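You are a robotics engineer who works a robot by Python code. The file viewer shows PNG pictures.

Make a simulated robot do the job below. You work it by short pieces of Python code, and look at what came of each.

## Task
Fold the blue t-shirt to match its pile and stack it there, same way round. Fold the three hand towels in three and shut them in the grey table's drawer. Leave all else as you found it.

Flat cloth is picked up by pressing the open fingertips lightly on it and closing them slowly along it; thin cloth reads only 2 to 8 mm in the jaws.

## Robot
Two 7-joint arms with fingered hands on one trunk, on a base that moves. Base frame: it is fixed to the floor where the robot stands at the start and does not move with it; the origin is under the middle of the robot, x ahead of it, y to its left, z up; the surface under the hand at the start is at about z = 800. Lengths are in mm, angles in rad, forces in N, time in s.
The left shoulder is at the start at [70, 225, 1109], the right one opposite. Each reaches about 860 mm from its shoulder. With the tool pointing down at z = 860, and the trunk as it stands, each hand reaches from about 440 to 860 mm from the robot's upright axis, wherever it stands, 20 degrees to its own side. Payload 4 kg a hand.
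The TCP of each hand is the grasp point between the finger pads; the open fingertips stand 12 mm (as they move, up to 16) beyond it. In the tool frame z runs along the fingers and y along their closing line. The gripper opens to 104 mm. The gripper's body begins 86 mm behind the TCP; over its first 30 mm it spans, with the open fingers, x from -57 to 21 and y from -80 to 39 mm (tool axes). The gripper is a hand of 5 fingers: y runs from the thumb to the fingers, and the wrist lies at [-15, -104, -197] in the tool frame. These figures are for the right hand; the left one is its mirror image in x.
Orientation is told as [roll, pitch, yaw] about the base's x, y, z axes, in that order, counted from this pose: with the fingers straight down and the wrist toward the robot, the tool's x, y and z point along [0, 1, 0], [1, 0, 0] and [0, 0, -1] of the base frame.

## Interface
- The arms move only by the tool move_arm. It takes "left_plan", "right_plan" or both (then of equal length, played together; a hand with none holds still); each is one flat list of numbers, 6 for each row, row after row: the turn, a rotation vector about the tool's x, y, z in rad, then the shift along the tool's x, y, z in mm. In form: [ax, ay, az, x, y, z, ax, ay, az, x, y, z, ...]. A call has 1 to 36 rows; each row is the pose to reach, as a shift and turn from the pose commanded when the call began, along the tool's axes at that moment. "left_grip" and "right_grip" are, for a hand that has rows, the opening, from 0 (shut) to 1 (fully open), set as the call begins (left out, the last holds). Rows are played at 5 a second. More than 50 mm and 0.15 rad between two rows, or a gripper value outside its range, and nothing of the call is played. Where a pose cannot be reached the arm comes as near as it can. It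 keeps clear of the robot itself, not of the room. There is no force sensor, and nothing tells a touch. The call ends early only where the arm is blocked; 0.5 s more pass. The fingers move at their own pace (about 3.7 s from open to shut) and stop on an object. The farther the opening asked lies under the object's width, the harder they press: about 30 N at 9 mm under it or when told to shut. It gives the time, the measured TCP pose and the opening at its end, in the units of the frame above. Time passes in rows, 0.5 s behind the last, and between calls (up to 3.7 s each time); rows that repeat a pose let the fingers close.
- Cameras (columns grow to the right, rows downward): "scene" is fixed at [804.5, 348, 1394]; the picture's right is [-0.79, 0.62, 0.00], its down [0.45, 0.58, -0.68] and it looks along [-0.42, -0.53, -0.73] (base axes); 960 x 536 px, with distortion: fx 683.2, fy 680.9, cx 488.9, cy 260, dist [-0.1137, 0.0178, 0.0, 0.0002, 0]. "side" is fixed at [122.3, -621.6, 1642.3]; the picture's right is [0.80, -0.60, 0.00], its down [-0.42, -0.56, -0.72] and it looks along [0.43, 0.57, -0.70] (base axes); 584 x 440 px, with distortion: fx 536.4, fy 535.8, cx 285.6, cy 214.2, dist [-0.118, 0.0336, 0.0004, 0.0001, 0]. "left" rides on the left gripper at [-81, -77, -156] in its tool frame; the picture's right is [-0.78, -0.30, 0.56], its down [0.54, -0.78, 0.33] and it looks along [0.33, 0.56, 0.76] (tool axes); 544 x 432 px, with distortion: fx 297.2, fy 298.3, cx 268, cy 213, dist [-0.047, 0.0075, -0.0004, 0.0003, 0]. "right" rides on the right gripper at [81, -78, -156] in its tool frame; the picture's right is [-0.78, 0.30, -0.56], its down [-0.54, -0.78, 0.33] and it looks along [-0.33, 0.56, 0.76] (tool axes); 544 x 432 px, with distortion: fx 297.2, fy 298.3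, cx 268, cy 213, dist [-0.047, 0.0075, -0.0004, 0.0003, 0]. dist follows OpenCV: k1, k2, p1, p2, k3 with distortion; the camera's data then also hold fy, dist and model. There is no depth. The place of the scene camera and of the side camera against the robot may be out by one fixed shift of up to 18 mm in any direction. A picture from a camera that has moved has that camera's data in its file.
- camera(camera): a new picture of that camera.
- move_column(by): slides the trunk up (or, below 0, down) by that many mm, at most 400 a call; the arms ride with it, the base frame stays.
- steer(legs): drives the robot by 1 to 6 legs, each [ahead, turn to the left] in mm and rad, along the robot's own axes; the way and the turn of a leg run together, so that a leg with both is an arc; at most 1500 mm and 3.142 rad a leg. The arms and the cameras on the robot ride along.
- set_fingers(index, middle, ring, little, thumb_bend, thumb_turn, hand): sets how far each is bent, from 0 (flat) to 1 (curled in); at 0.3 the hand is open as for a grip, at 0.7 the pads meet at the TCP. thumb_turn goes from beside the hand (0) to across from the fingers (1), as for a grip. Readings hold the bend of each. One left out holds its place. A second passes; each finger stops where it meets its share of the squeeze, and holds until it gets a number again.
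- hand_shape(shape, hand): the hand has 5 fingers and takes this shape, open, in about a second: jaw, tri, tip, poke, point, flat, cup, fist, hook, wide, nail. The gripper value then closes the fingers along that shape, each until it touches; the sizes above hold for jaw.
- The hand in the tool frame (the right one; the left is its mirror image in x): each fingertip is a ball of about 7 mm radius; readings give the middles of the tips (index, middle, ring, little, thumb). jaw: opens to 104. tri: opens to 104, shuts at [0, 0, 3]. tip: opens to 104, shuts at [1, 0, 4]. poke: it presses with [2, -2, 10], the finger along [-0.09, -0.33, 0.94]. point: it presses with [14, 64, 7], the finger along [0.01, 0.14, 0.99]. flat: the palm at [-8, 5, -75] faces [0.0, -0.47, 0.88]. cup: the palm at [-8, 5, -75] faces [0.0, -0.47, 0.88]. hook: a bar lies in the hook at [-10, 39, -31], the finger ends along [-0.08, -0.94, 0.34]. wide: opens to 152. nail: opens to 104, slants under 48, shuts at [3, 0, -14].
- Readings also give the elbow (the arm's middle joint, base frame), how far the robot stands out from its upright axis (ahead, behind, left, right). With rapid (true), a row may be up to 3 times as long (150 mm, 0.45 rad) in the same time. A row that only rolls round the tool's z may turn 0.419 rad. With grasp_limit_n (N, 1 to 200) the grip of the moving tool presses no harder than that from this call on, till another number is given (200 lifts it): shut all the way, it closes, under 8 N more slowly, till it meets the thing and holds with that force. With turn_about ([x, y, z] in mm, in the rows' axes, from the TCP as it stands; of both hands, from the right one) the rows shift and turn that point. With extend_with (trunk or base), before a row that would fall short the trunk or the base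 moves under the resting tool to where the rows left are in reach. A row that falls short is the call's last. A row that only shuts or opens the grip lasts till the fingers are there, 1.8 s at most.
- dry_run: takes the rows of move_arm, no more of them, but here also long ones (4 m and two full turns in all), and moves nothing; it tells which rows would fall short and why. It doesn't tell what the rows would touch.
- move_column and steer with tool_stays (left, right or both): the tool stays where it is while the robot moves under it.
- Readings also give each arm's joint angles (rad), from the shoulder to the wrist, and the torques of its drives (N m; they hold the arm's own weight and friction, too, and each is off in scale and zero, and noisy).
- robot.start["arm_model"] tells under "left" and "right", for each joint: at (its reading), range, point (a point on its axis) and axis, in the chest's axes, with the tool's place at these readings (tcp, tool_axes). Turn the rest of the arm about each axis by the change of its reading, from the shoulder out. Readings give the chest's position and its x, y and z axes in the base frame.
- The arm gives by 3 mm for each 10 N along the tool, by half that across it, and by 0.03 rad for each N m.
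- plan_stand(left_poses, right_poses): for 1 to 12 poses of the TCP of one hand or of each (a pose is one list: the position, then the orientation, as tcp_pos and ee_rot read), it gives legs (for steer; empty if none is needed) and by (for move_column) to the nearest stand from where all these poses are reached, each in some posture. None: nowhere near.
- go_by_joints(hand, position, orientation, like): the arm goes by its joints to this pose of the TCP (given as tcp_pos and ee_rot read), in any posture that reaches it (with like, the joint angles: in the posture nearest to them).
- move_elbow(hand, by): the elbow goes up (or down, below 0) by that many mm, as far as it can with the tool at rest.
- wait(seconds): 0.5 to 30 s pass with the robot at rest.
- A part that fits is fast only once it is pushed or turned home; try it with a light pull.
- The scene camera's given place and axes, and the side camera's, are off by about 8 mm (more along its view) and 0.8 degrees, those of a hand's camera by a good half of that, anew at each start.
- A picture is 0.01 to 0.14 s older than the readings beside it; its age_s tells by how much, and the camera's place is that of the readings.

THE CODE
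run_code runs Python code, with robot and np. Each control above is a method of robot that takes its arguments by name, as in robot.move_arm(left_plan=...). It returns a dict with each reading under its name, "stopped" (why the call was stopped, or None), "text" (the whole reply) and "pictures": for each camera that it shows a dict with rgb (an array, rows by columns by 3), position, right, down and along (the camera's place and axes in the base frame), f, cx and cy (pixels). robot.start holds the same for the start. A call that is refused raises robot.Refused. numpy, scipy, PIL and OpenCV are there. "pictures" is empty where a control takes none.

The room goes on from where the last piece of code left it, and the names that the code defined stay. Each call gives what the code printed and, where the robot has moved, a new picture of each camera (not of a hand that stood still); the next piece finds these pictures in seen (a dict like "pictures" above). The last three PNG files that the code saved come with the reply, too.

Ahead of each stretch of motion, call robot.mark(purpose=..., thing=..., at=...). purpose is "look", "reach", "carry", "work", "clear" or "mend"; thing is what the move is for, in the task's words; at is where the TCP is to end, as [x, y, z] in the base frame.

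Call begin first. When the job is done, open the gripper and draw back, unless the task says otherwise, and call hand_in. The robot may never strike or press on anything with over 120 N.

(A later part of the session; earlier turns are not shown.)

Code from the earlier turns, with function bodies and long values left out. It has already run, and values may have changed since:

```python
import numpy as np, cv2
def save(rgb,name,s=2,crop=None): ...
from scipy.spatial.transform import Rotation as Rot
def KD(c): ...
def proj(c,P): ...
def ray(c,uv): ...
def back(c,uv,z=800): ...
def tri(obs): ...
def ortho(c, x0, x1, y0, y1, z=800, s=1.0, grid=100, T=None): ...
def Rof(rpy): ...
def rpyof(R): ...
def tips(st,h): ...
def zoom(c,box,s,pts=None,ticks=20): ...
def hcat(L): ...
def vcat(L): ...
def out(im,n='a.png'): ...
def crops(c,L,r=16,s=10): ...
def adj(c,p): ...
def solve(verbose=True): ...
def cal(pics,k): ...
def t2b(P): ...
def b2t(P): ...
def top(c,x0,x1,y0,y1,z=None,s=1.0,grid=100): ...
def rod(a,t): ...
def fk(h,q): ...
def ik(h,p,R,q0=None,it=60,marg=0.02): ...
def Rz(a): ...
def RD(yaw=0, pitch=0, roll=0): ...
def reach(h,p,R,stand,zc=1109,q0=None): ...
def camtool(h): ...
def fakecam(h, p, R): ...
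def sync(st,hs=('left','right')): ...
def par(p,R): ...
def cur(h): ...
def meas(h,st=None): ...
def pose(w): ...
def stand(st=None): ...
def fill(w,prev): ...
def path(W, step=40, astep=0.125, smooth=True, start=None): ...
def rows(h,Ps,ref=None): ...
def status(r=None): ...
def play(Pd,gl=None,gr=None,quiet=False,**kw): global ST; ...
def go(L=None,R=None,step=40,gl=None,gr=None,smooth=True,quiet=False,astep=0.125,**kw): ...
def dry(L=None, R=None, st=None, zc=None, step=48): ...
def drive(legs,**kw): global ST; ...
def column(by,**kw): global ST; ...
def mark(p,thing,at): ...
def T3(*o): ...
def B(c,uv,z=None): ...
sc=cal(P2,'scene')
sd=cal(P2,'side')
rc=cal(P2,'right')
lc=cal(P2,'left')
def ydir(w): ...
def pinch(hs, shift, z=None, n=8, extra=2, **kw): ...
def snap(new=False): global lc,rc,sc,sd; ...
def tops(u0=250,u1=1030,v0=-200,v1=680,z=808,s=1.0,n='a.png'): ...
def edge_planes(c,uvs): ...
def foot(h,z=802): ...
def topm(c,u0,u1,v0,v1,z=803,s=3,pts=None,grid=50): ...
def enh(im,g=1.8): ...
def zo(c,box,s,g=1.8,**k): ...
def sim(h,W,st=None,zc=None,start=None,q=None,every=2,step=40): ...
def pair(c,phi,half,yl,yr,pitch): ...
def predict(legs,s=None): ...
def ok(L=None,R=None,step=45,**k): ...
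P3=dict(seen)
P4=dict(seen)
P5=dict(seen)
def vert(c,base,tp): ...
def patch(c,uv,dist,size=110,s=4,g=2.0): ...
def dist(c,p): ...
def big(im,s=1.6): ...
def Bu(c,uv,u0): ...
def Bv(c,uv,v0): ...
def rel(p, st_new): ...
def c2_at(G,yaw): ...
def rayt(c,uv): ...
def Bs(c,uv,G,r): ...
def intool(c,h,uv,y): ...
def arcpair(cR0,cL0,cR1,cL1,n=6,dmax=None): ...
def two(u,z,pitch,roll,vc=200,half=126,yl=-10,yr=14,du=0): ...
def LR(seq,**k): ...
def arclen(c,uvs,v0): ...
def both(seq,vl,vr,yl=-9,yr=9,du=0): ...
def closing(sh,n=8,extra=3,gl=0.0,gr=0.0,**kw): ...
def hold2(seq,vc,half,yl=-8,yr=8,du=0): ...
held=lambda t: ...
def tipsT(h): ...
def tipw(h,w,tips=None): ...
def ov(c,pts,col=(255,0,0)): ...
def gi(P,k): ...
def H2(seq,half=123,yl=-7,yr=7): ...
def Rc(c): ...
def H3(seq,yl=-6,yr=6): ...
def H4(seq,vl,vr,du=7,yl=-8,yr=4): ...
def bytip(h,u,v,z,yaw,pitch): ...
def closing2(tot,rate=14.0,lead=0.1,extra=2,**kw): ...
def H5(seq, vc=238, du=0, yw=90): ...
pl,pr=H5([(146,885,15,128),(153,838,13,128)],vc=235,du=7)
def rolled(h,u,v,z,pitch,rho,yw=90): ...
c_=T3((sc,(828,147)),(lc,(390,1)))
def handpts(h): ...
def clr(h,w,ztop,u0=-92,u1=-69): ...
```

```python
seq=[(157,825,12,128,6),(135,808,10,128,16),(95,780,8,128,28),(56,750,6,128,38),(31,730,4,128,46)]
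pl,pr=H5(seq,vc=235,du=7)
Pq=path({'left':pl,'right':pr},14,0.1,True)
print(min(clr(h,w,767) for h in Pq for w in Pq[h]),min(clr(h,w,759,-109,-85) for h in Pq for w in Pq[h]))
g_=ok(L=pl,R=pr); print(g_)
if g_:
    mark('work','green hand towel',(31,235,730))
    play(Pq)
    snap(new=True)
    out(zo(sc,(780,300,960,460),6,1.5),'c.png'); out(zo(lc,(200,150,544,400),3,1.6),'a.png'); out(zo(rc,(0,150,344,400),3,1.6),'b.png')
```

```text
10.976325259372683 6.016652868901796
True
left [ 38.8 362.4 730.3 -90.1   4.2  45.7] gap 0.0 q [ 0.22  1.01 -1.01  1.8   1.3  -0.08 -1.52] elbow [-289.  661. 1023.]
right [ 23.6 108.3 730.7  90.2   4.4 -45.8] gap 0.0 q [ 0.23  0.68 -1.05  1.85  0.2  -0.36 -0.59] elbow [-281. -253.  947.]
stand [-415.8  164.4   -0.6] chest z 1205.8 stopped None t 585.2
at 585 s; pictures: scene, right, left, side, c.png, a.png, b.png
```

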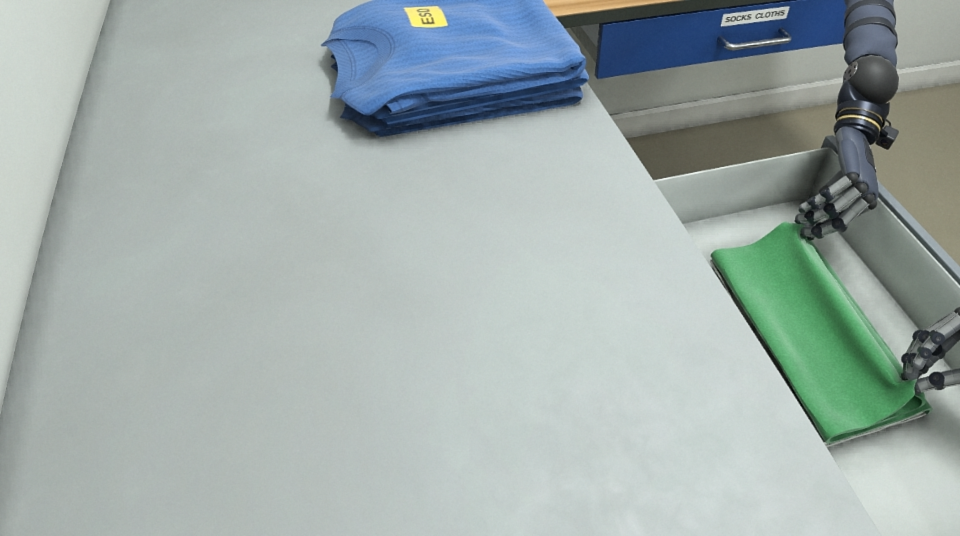

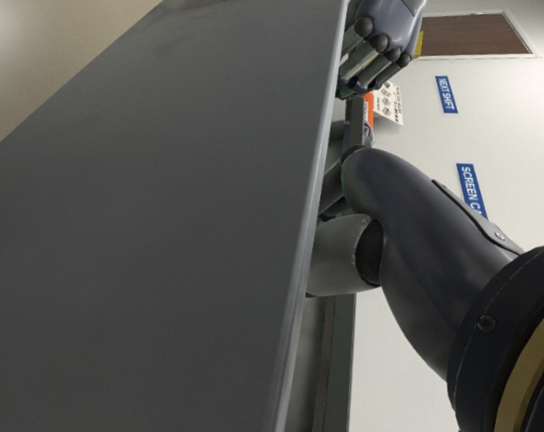

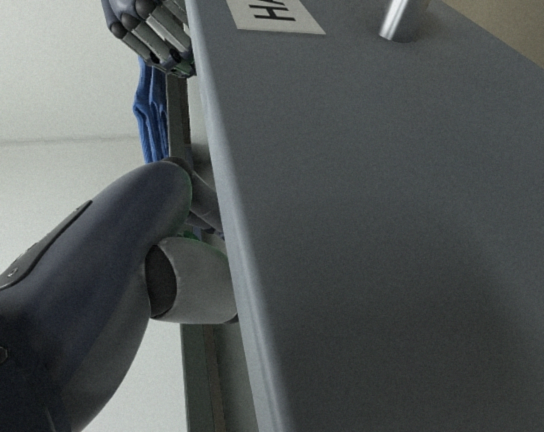

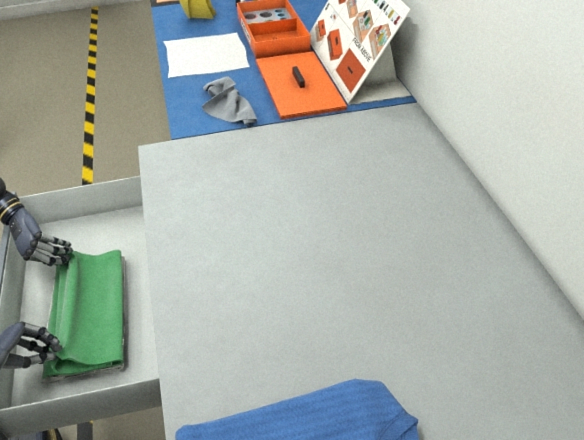

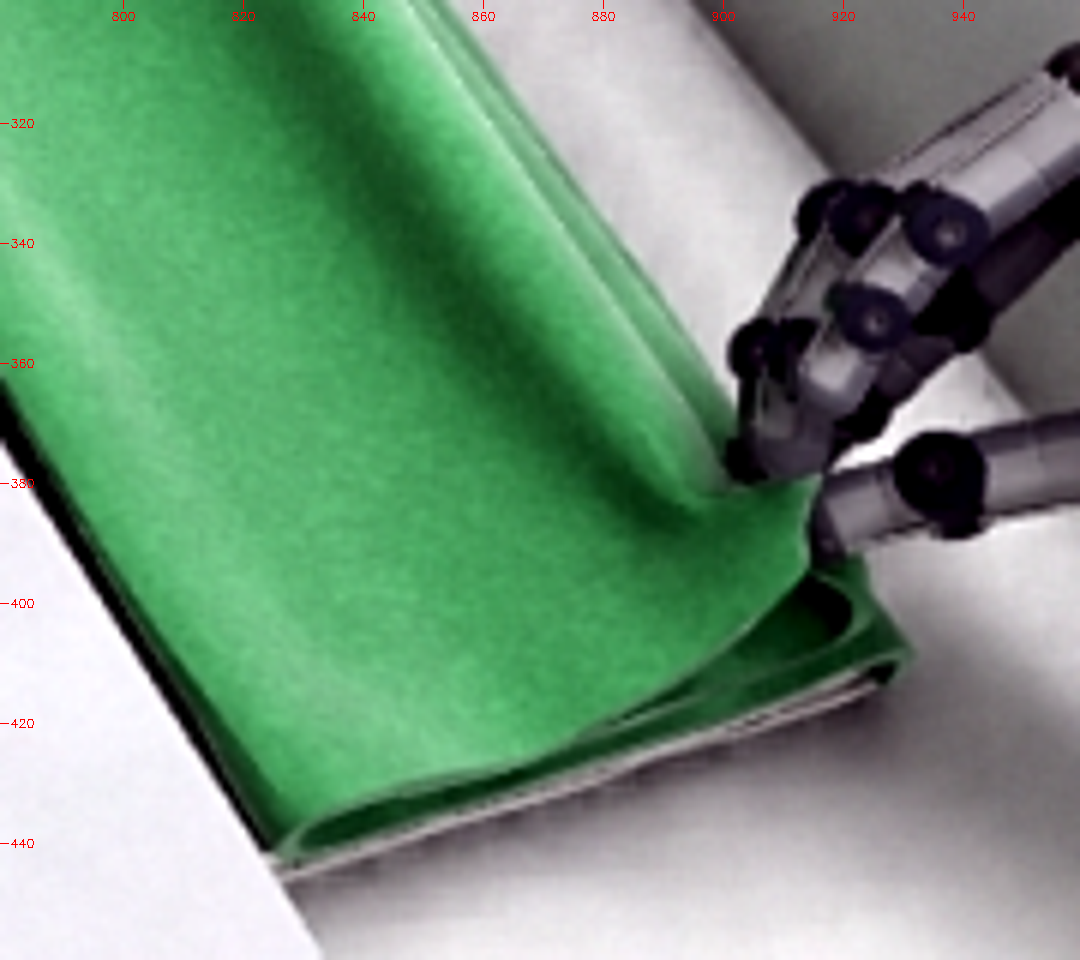

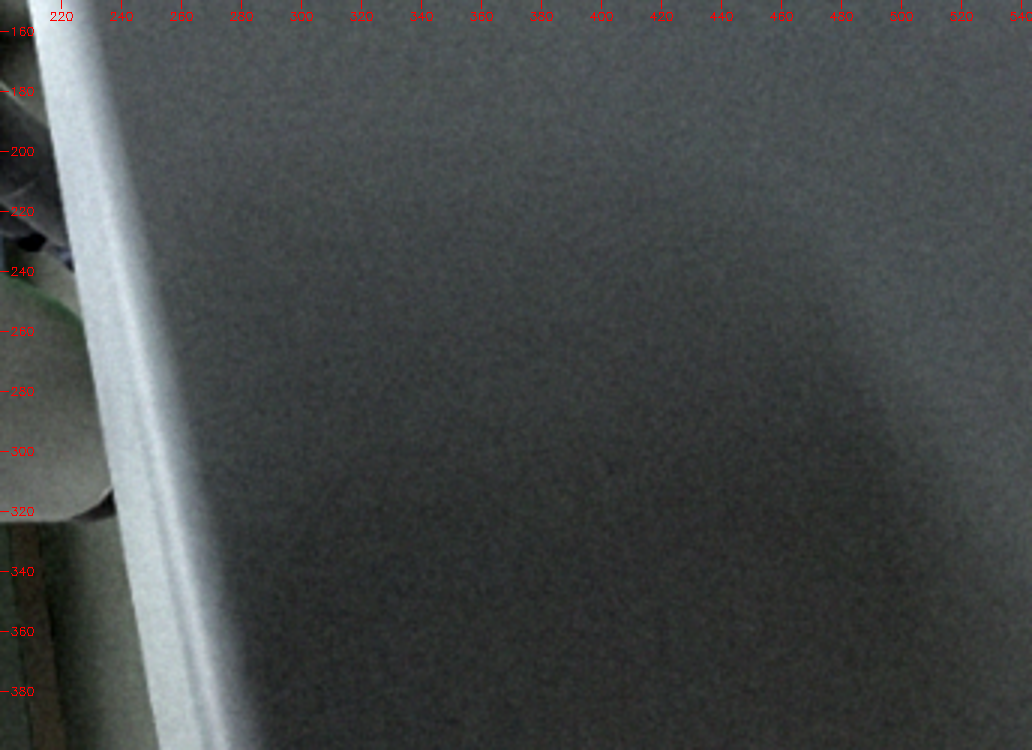

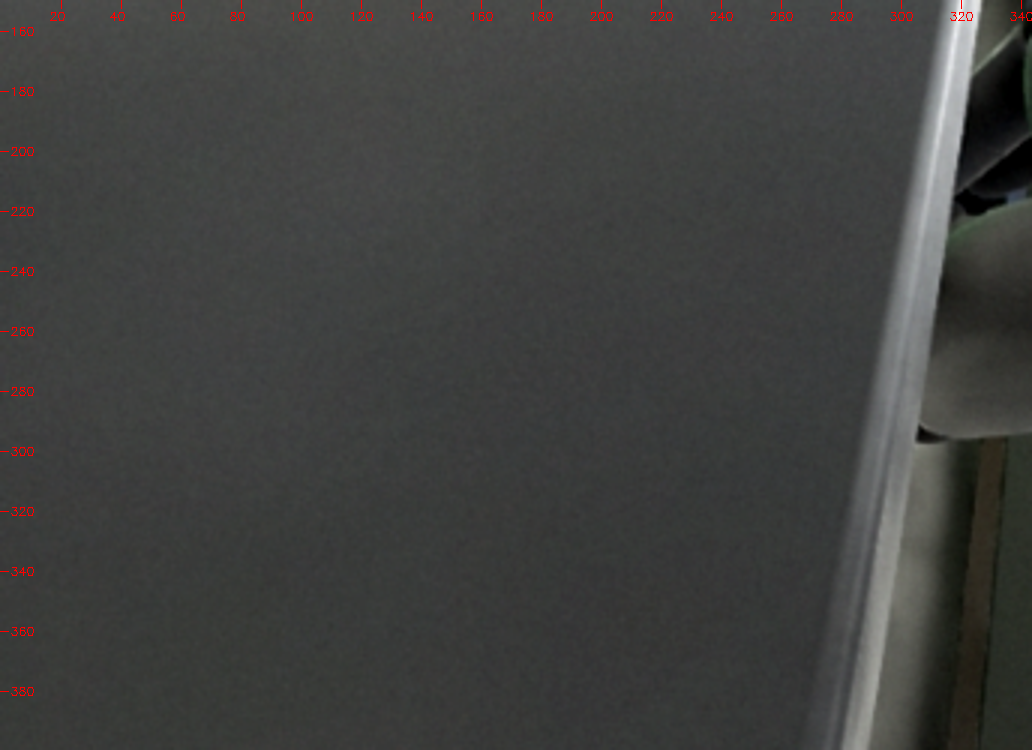

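```python
pl1,pr1=H5([(31,730,4,134,46),(31,731,4,144,46)],vc=235,du=7)
pl2,pr2=H5([(33,748,4,152,45),(48,800,4,156,33),(70,880,6,160,12)],vc=235,du=7)
pl2[-1]=(80,395,880,-70,10,8); pr2[-1]=(70,75,880,70,10,-8)
Pq=path({'left':pl1+pl2,'right':pr1+pr2},14,0.1,True)
print(min(clr(h,w,767) for h in Pq for w in Pq[h]),min(clr(h,w,759,-109,-85) for h in Pq for w in Pq[h]))
g_=ok(L=pl1+pl2,R=pr1+pr2); print(g_)
if g_:
    mark('clear','green hand towel',(75,235,880))
    go(L=pl1,R=pr1,gl=0.3,gr=0.3,step=3.0,quiet=True)
    go(L=pl2,R=pr2,step=24)
```

```text
11.477373399775324 6.4211126848238
True
left [ 82.3 395.3 879.4 -70.    9.9   7.7] gap 31.9 q [ 1.25  1.21 -1.66  1.85  1.94 -0.52 -0.98] elbow [-212.  690. 1163.]
right [ 71.2  74.8 879.1  69.8   9.9  -8. ] gap 32.5 q [ 0.8   0.84 -1.1   1.96  1.17 -0.79 -0.32] elbow [-177. -296. 1052.]
stand [-415.9  164.3   -0.6] chest z 1206.5 stopped None t 589.7
at 590 s; pictures: scene, right, left, side
```

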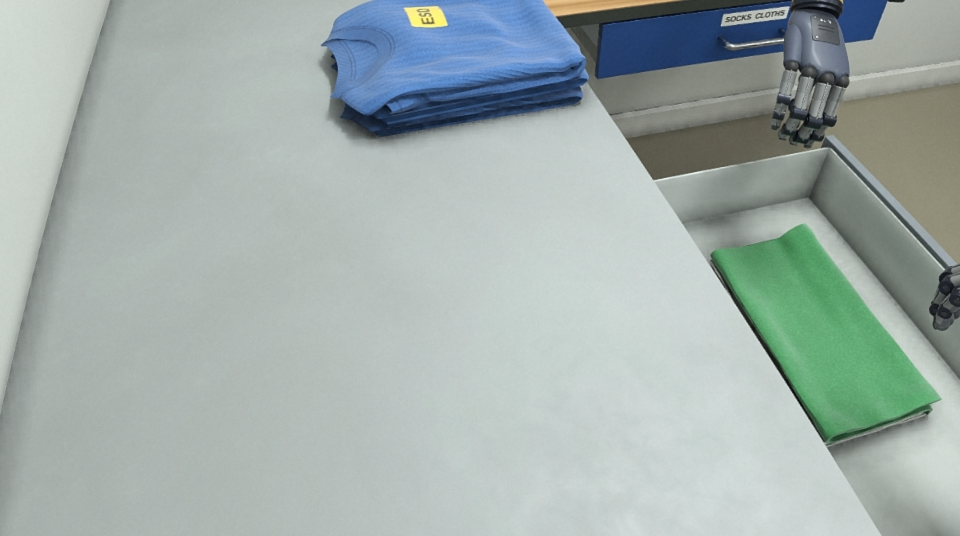

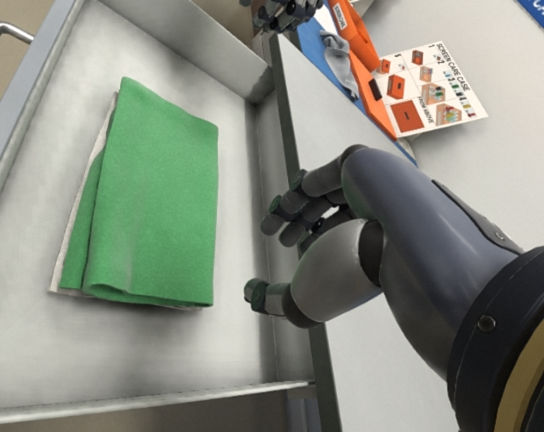

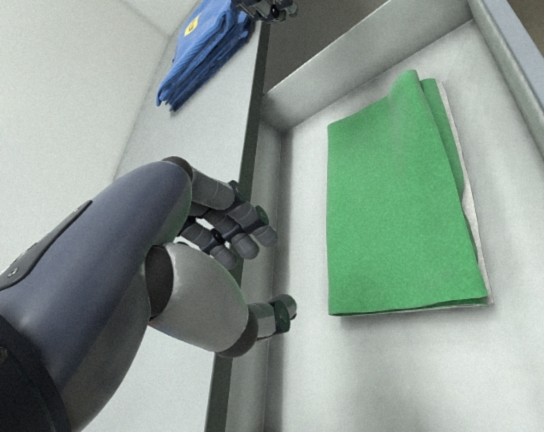

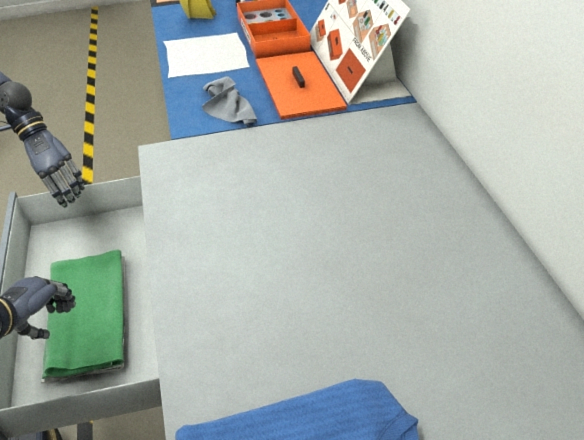

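```python
snap()
out(zo(rc,(40,60,240,320),4,1.5),'a.png'); out(zo(lc,(310,55,510,330),3.8,1.5),'b.png'); out(hcat([zo(sd,(30,330,140,400),6,1.5),zo(sc,(810,380,950,455),6,1.5)]),'c.png')
print('near L',T3((lc,(489,294)),(sc,(941,400)),(rc,(124,76))))
print('near R',T3((lc,(412,69)),(sc,(805,224)),(rc,(85,280))))
print('far L',T3((lc,(329,313)),(rc,(218,127))),'far R',T3((lc,(328,126)),(rc,(213,304))))
print('hem R',T3((lc,(435,79)),(rc,(60,287))))
```

```text
[ -0.6 382.7 695.7] [3.5 0.5 3.5]
near L [ -0.61 382.69 695.66]
[  7.9  89.4 711.6] [1.2 3.4 2.7]
near R [  7.91  89.38 711.56]
[161.5 385.2 697.4] [1.4 1.4]
[153.6  87.8 696.7] [2.3 2.3]
far L [161.52 385.21 697.37] far R [153.61  87.75 696.71]
[ -8.   91.6 678.4] [2.7 2.7]
hem R [ -8.04  91.63 678.38]
at 590 s; pictures: a.png, b.png, c.png
```

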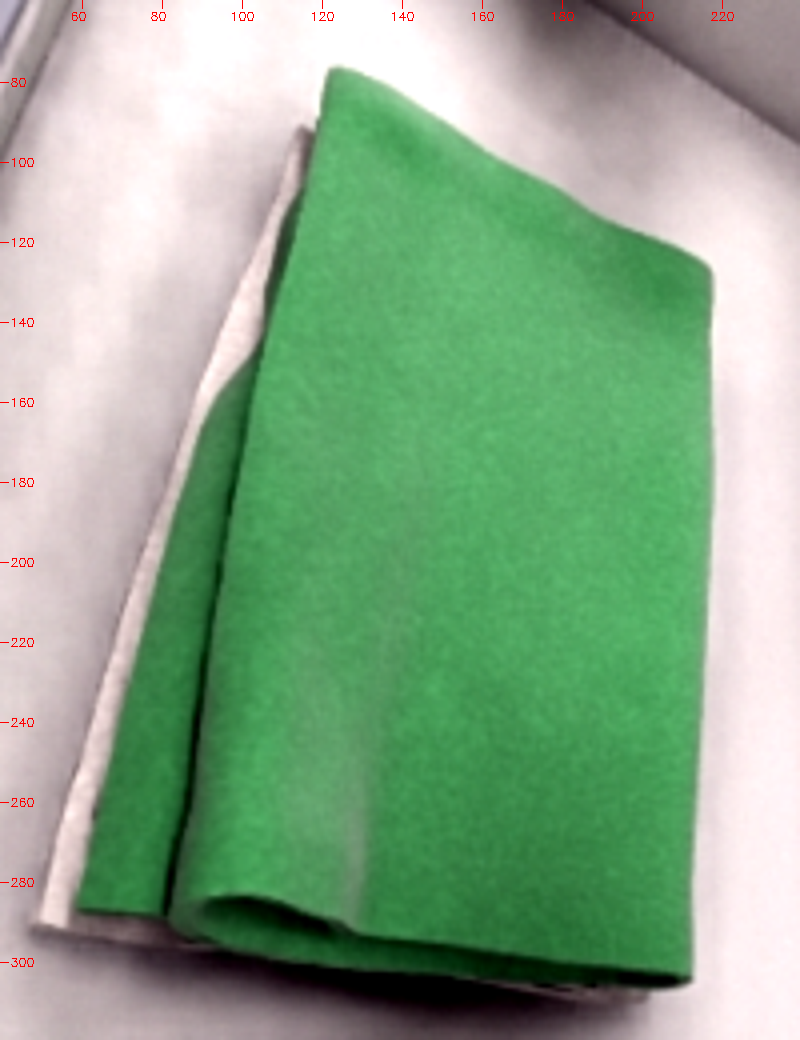

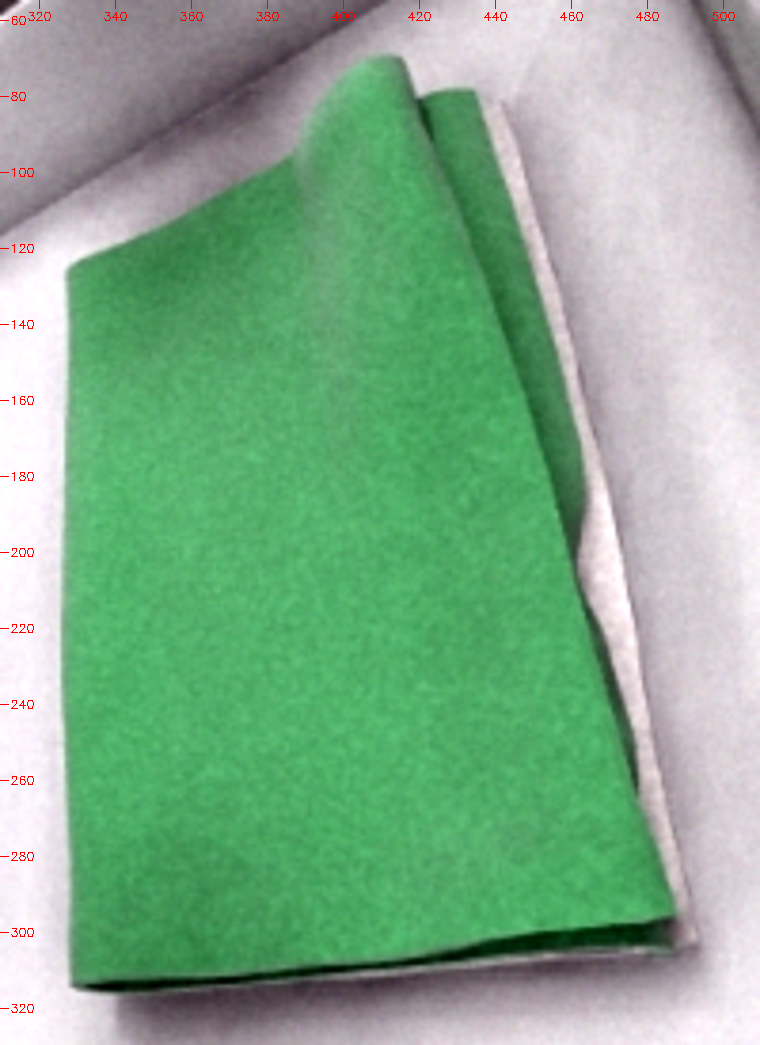

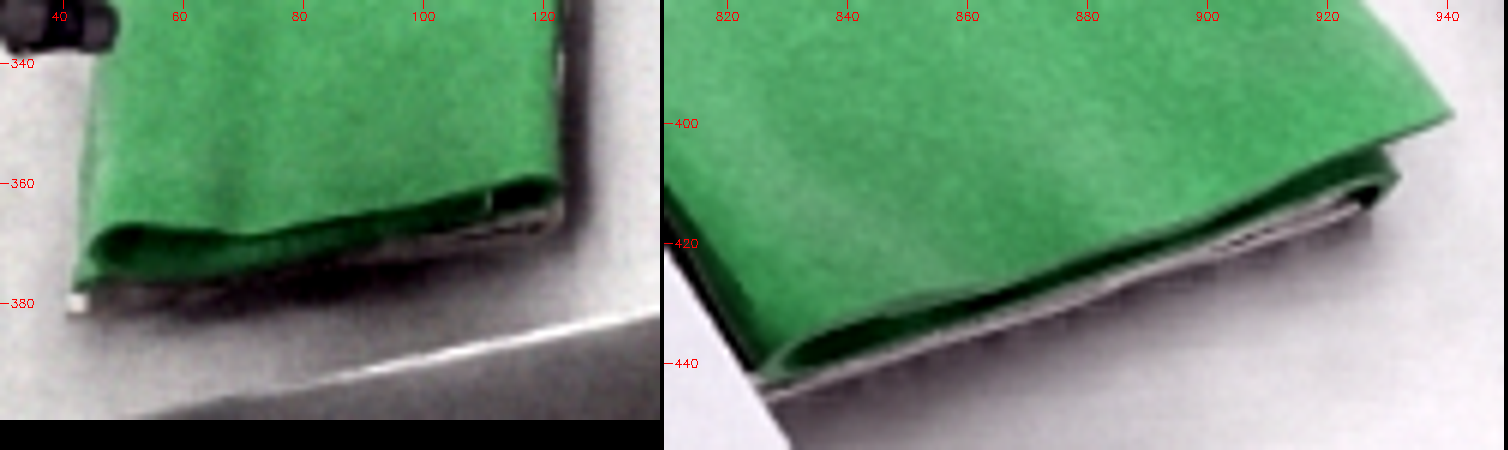

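```python
l5,r5,l4,r4,r3=cal(P5,'left'),cal(P5,'right'),cal(P4,'left'),cal(P4,'right'),cal(P3,'right')
out(zo(r5,(0,0,330,432),3,1.4),'a.png'); out(zo(l5,(240,0,544,260),3.5,1.4),'b.png'); out(zo(r4,(150,170,460,432),3.5,1.4),'c.png')
print([b2t(np.array(c['position'])).round() for c in (l5,r5,r4,r3)])
```

```text
[array([ -92., -447., 1189.]), array([-209., -634., 1225.]), array([ 165., -554., 1225.]), array([ 375., -324., 1225.])]
at 590 s; pictures: a.png, b.png, c.png
```

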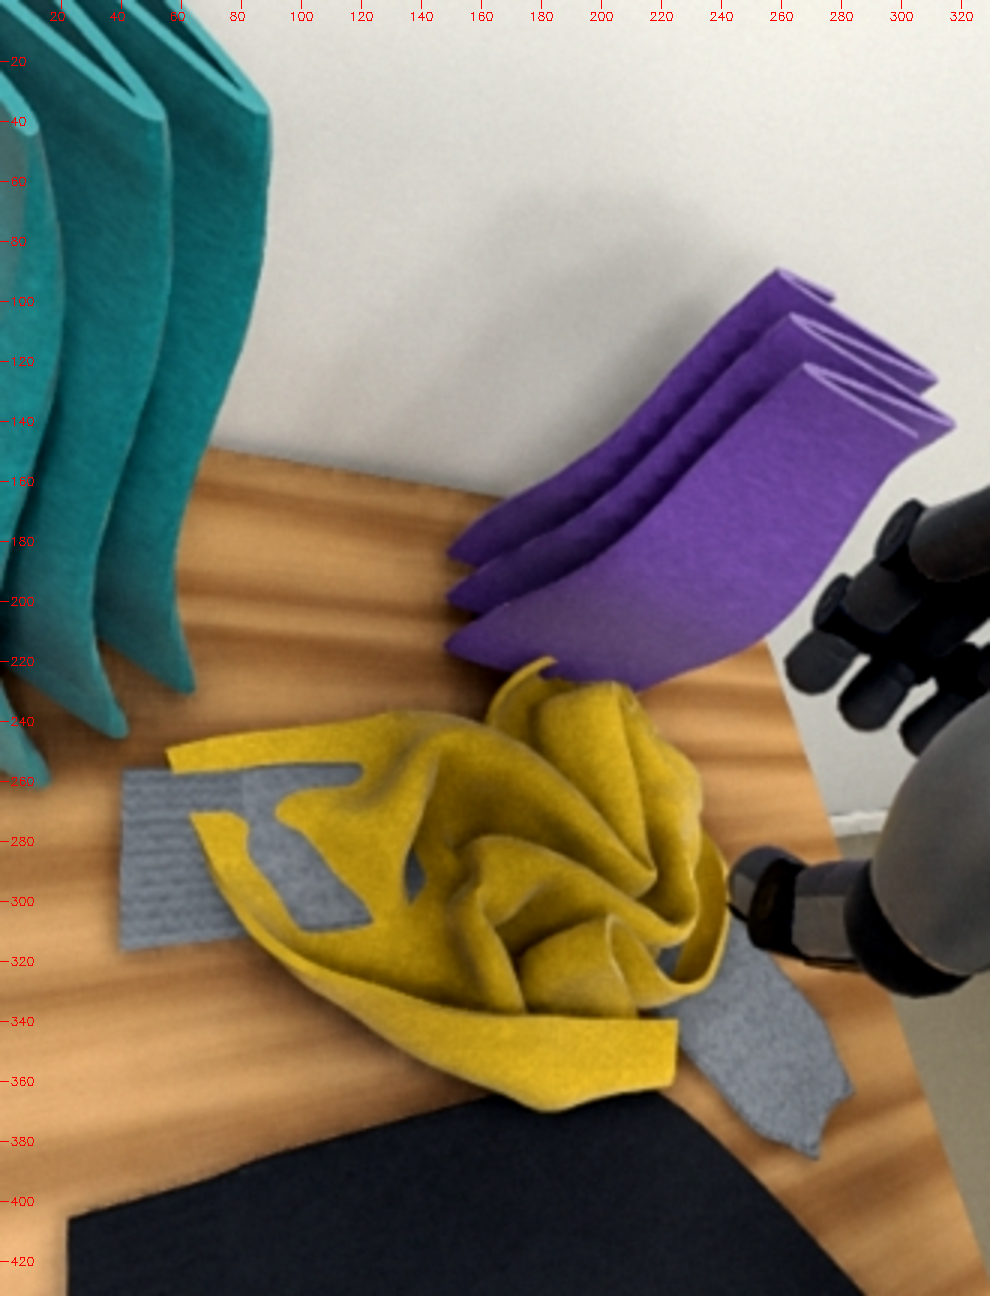

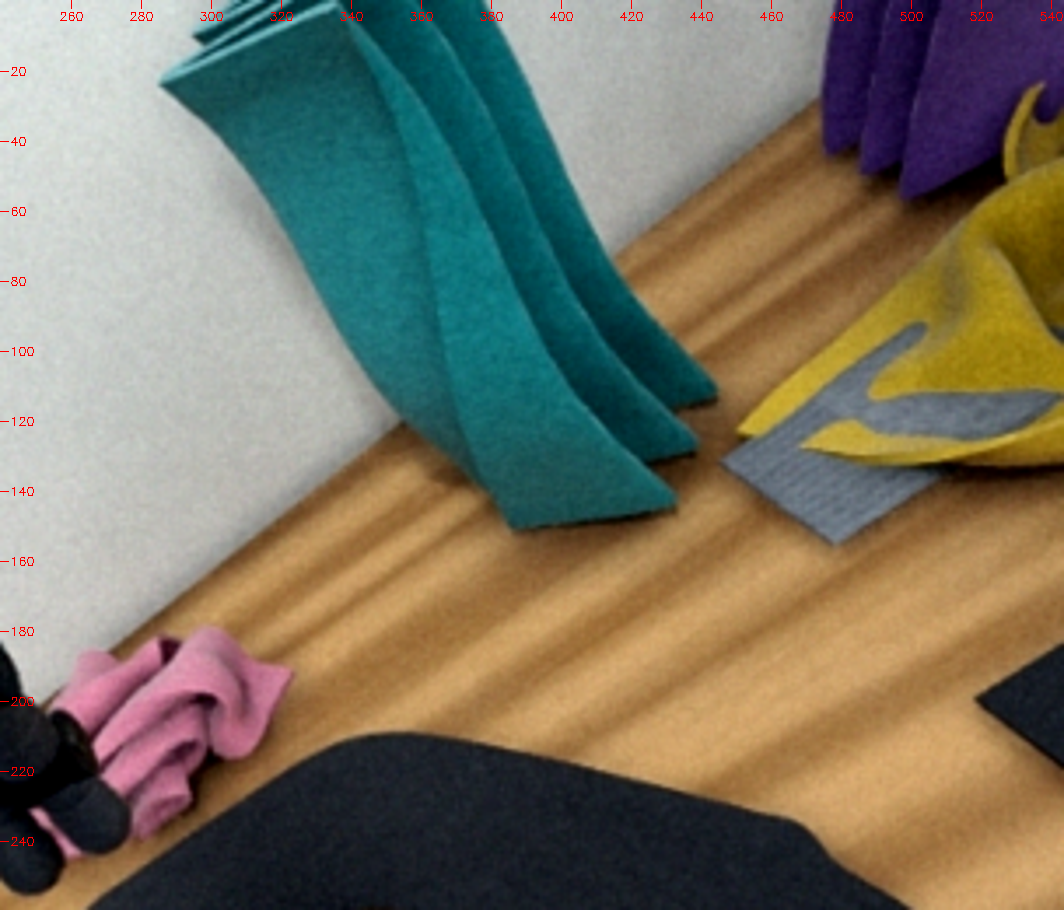

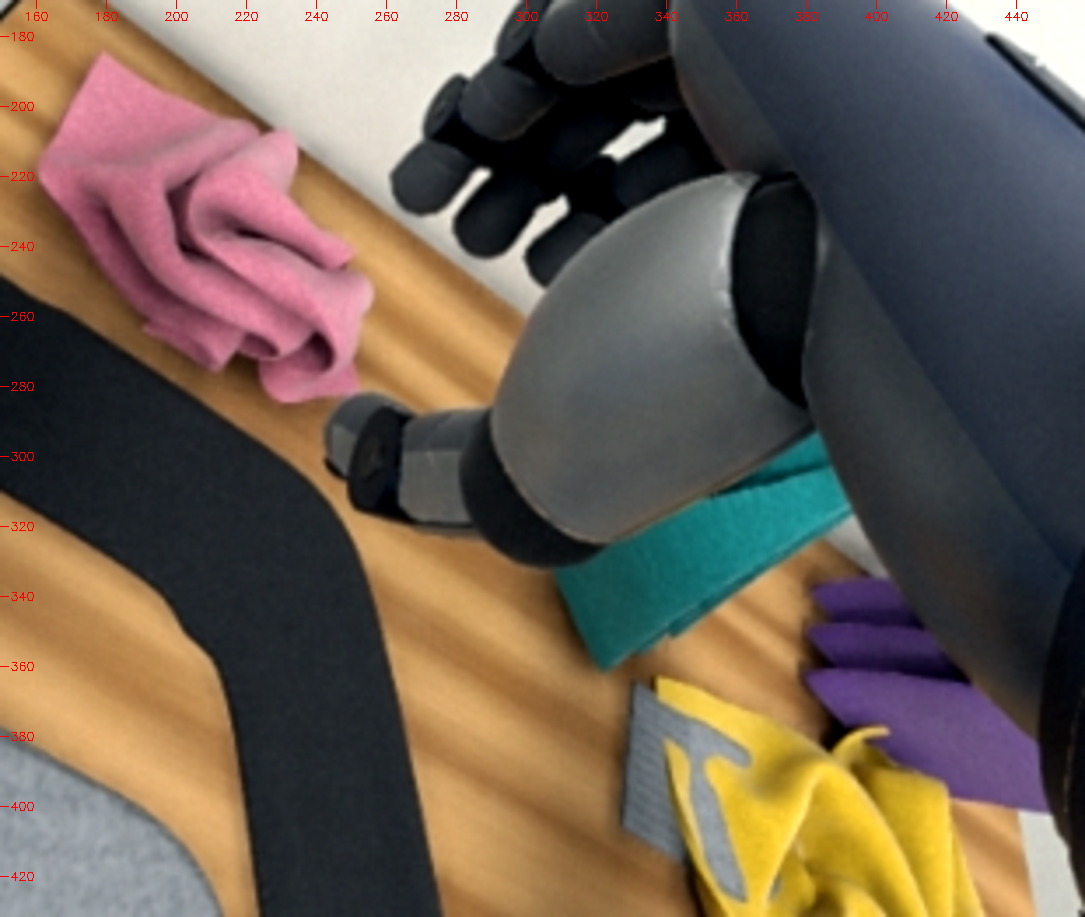

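```python
a1=top(r4,-100,250,-1080,-730,z=815,grid=50,s=1.4); a2=top(r5,-580,-230,-950,-600,z=815,grid=50,s=1.4); a3=top(l4,230,580,-800,-450,z=820,grid=50,s=1.4)
l3=cal(P3,'left'); a4=top(l3,580,930,-500,-150,z=820,grid=50,s=1.4)
out(vcat([hcat([a1,a2]),hcat([a3,a4])]),'a.png')
```

```text
at 590 s; pictures: a.png
```

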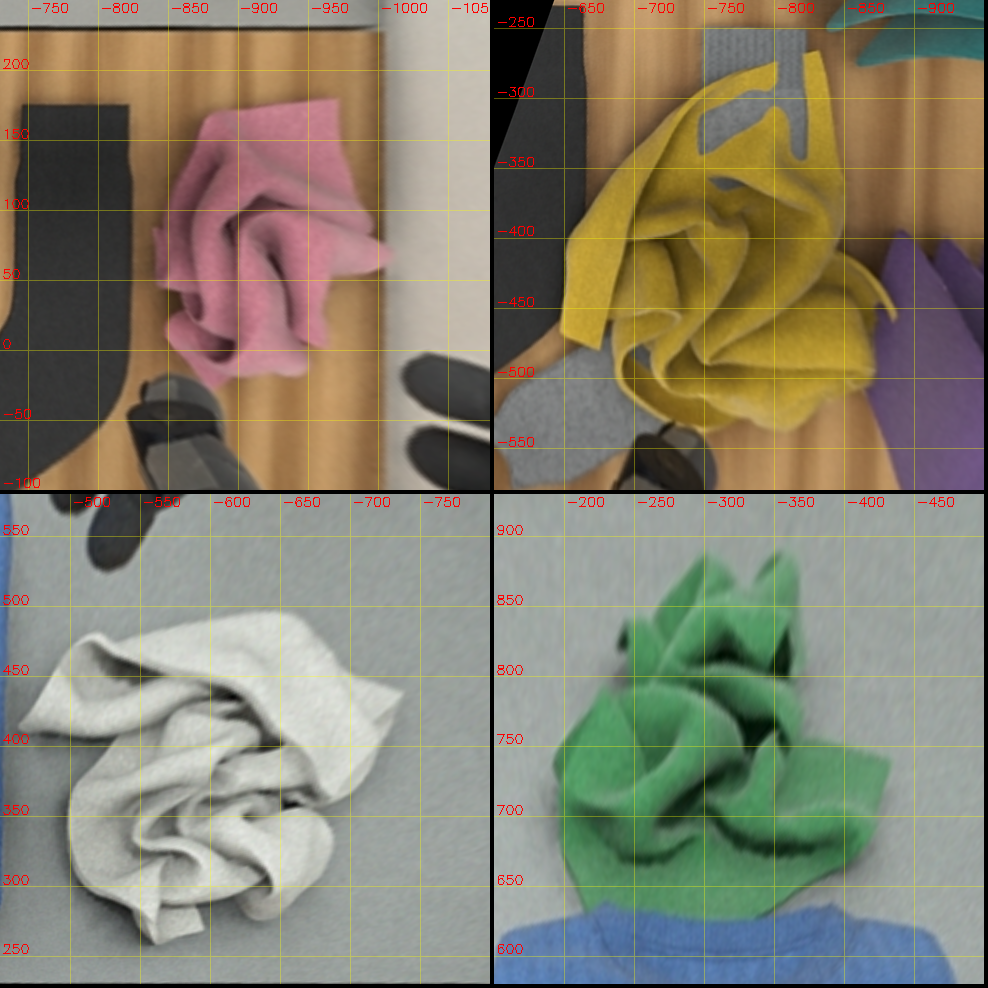

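```python
for a,b in (((16,261),(433,145)),((42,245),(439,128)),((64,230),(445,114)),((12,43),(336,2)),((56,249),(451,124)),((63,271),(469,127)),((40,316),(478,155)),((41,256),(446,132)),((149,215),(498,57)),((184,219),(537,24))):
    T3((r5,a),(l5,b))
print(B(l5,[(386,150),(360,122)],803).round())
print(Bv(l5,(286,23),-830).round(),Bv(l5,(286,23),-860).round(),Bv(l5,(286,23),-890).round())
print(Bv(r5,(54,38),-880).round(),Bv(r5,(90,36),-910).round(),Bv(r5,(12,43),-850).round())
out(hcat([top(r5,-620,-150,-1000,-550,z=803,grid=50,s=1.2),top(l5,-620,-150,-1000,-550,z=803,grid=50,s=1.2)]),'a.png')
```

```text
[-226.6 -828.1  792.5] [1.5 1.5]
[-252.7 -847.7  796.9] [1.7 1.7]
[-279.6 -873.6  790.8] [1.1 1.1]
[-206.6 -877.1 1055.4] [0.5 0.5]
[-269.3 -842.8  793.5] [0.8 0.8]
[-275.8 -807.3  801.4] [0.1 0.1]
[-250.5 -754.1  799.6] [0.9 0.9]
[-252.6 -831.4  797. ] [0.4 0.4]
[-402.2 -901.5  798.8] [1.5 1.5]
[-452.9 -881.4  823. ] [0. 0.]
[[-166. -876.  803.]
 [-171. -994.  803.]]
[-136. -830. 1091.] [-140. -860. 1083.] [-143. -890. 1076.]
[-230. -880. 1068.] [-257. -910. 1063.] [-207. -850. 1074.]
at 590 s; pictures: a.png
```

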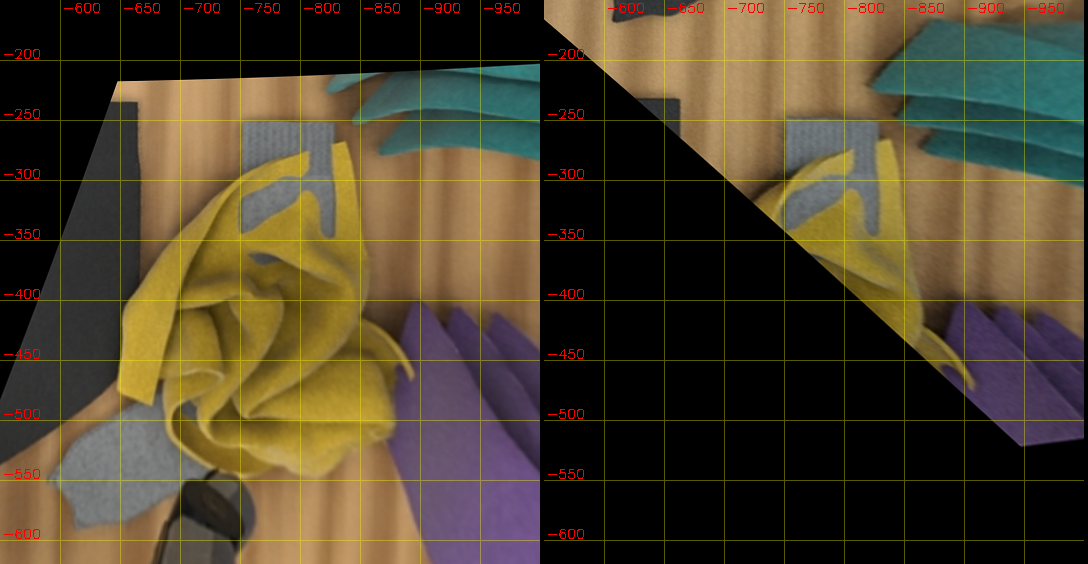

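```python
legs=[[0,np.radians(-49)],[250,np.radians(-40.4)]]
S=predict(legs); print(S)
wr=rel((-462,-630,975,-100,6,0),S); wl=rel((-240,-500,1020,-112,18,0),S); print(np.round(wr),np.round(wl))
pl=[(60,330,965,-45,14,4),wl]; pr=[(110,55,940,32,8,-4),wr]
g_=ok(L=pl,R=pr); print(g_)
if g_:
    mark('reach','yellow hand towel',(-462,-630,975))
    go(L=pl,R=pr,step=40,astep=0.14,quiet=True)
    drive(legs)
```

```text
[-331.3  -65.4  -90. ]
[147.  28. 975. -11.   6.   0.] [  20.  251. 1020.  -23.   18.    0.]
dry: 11 rows; left hand would fall short: row 11 (row 11: joint 4 at its end (1 is at the shoulder); short by 4.0 mm and 0.017 rad; the last pose is in reach with the trunk moved by 50.0 mm; with extend_with the robot looks for a place from which the rows are in reach)
False
at 590 s; pictures: scene, side
```

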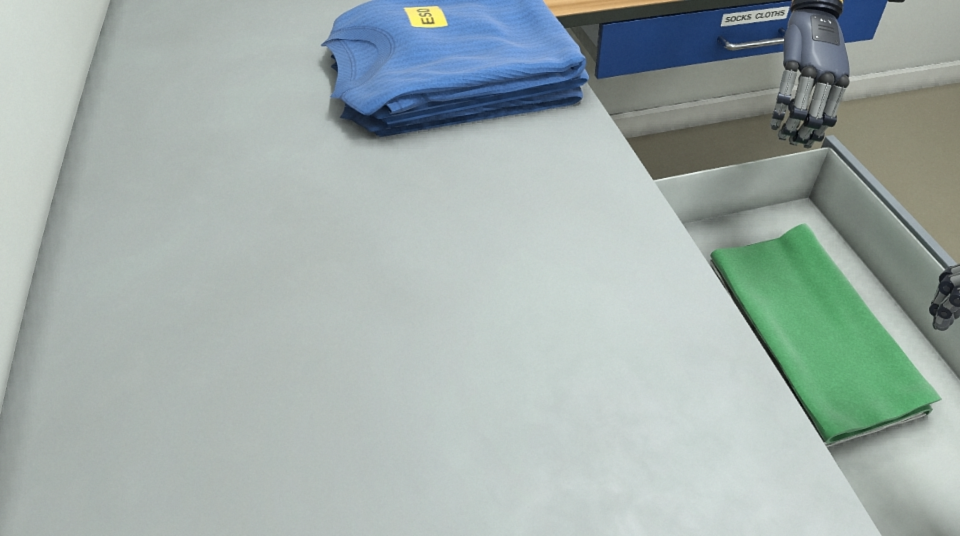

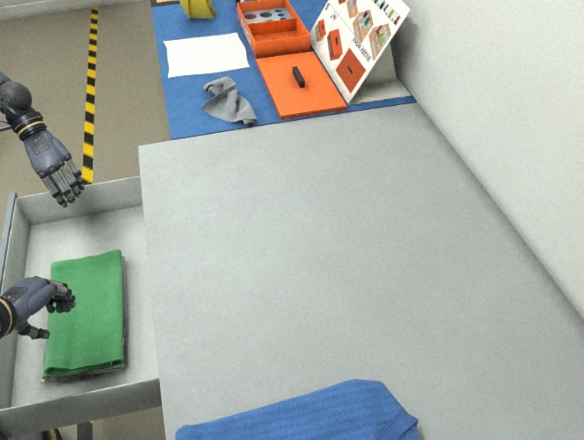

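```python
wl=rel((-215,-545,1010,-118,12,0),S); print(np.round(wl))
pl=[(72,345,955,-48,11,4),wl]; pr=[(110,55,940,32,8,-4),wr]
g_=ok(L=pl,R=pr); print(g_)
if g_:
    mark('reach','yellow hand towel',(-462,-630,975))
    go(L=pl,R=pr,step=40,astep=0.14,quiet=True)
    drive(legs)
```

```text
[  65.  276. 1010.  -29.   12.    0.]
True
left [-215.3 -546.6 1009.  -118.    12.1    0.1] gap 31.9 q [ 1.5   1.   -1.58  2.31  0.78 -1.02  1.05] elbow [ 161. -329. 1189.]
right [-463.1 -631.   973.7  -99.9    5.9    0.1] gap 32.5 q [ 0.92  0.54 -0.92  1.97  0.4  -1.73  1.1 ] elbow [-710. -374. 1037.]
stand [-334.9  -61.9  -90.2] chest z 1204.3 stopped None t 596.9
at 597 s; pictures: scene, right, left, side
```

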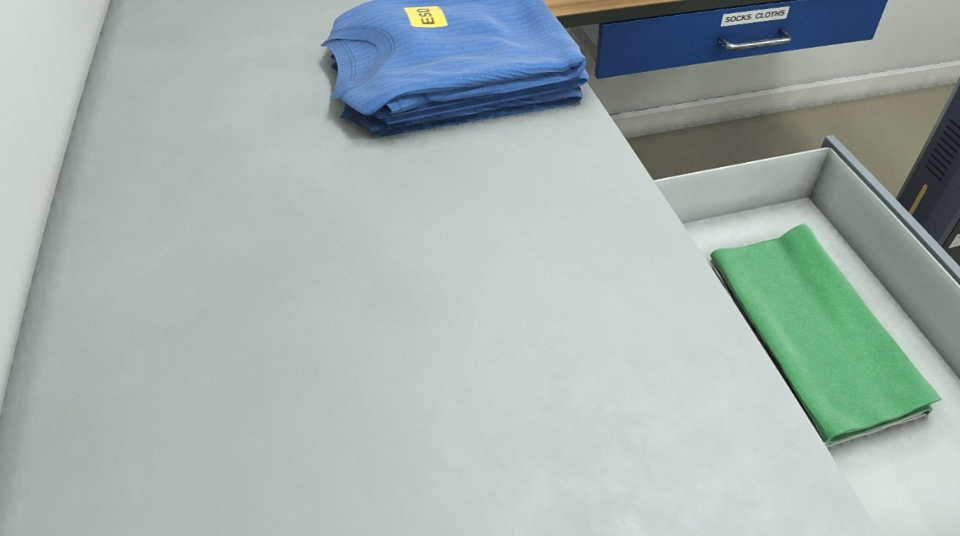

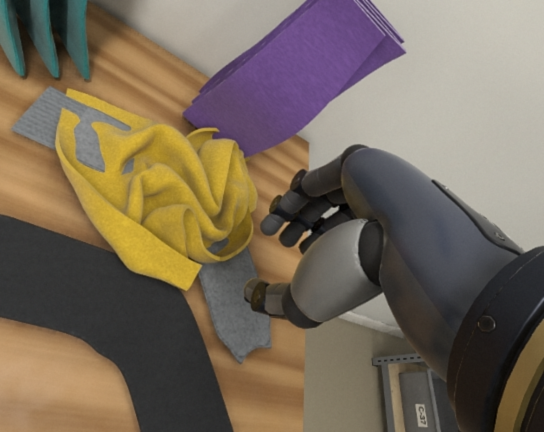

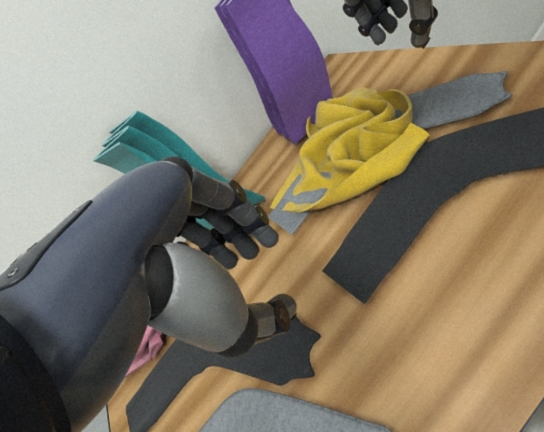

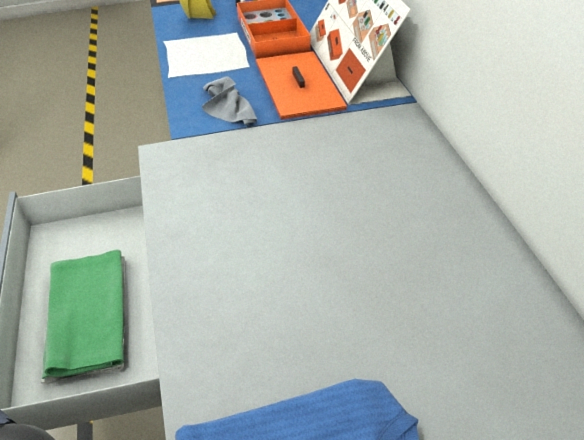

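```python
snap(); P6=dict(seen); l6,r6=lc,rc
out(zo(rc,(40,70,280,310),4.5,1.4),'a.png'); out(zo(lc,(260,70,450,230),5.6,1.4),'b.png')
T3((rc,(201,265)),(lc,(413,123)),(r5,(226,339)))
T3((rc,(187,291)),(lc,(429,132)),(r5,(225,361)))
T3((rc,(131,271)),(lc,(403,170)),(r5,(183,369)))
T3((rc,(66,89)),(lc,(270,208)))
```

```text
[-474.9 -675.1  820.2] [2.  2.  2.1]
[-467.3 -645.8  816.1] [0.6 0.9 1.5]
[-408.7 -652.9  803.5] [0.8 0.4 1. ]
[-264.2 -840.2  799.2] [1. 1.]
at 597 s; pictures: a.png, b.png
```

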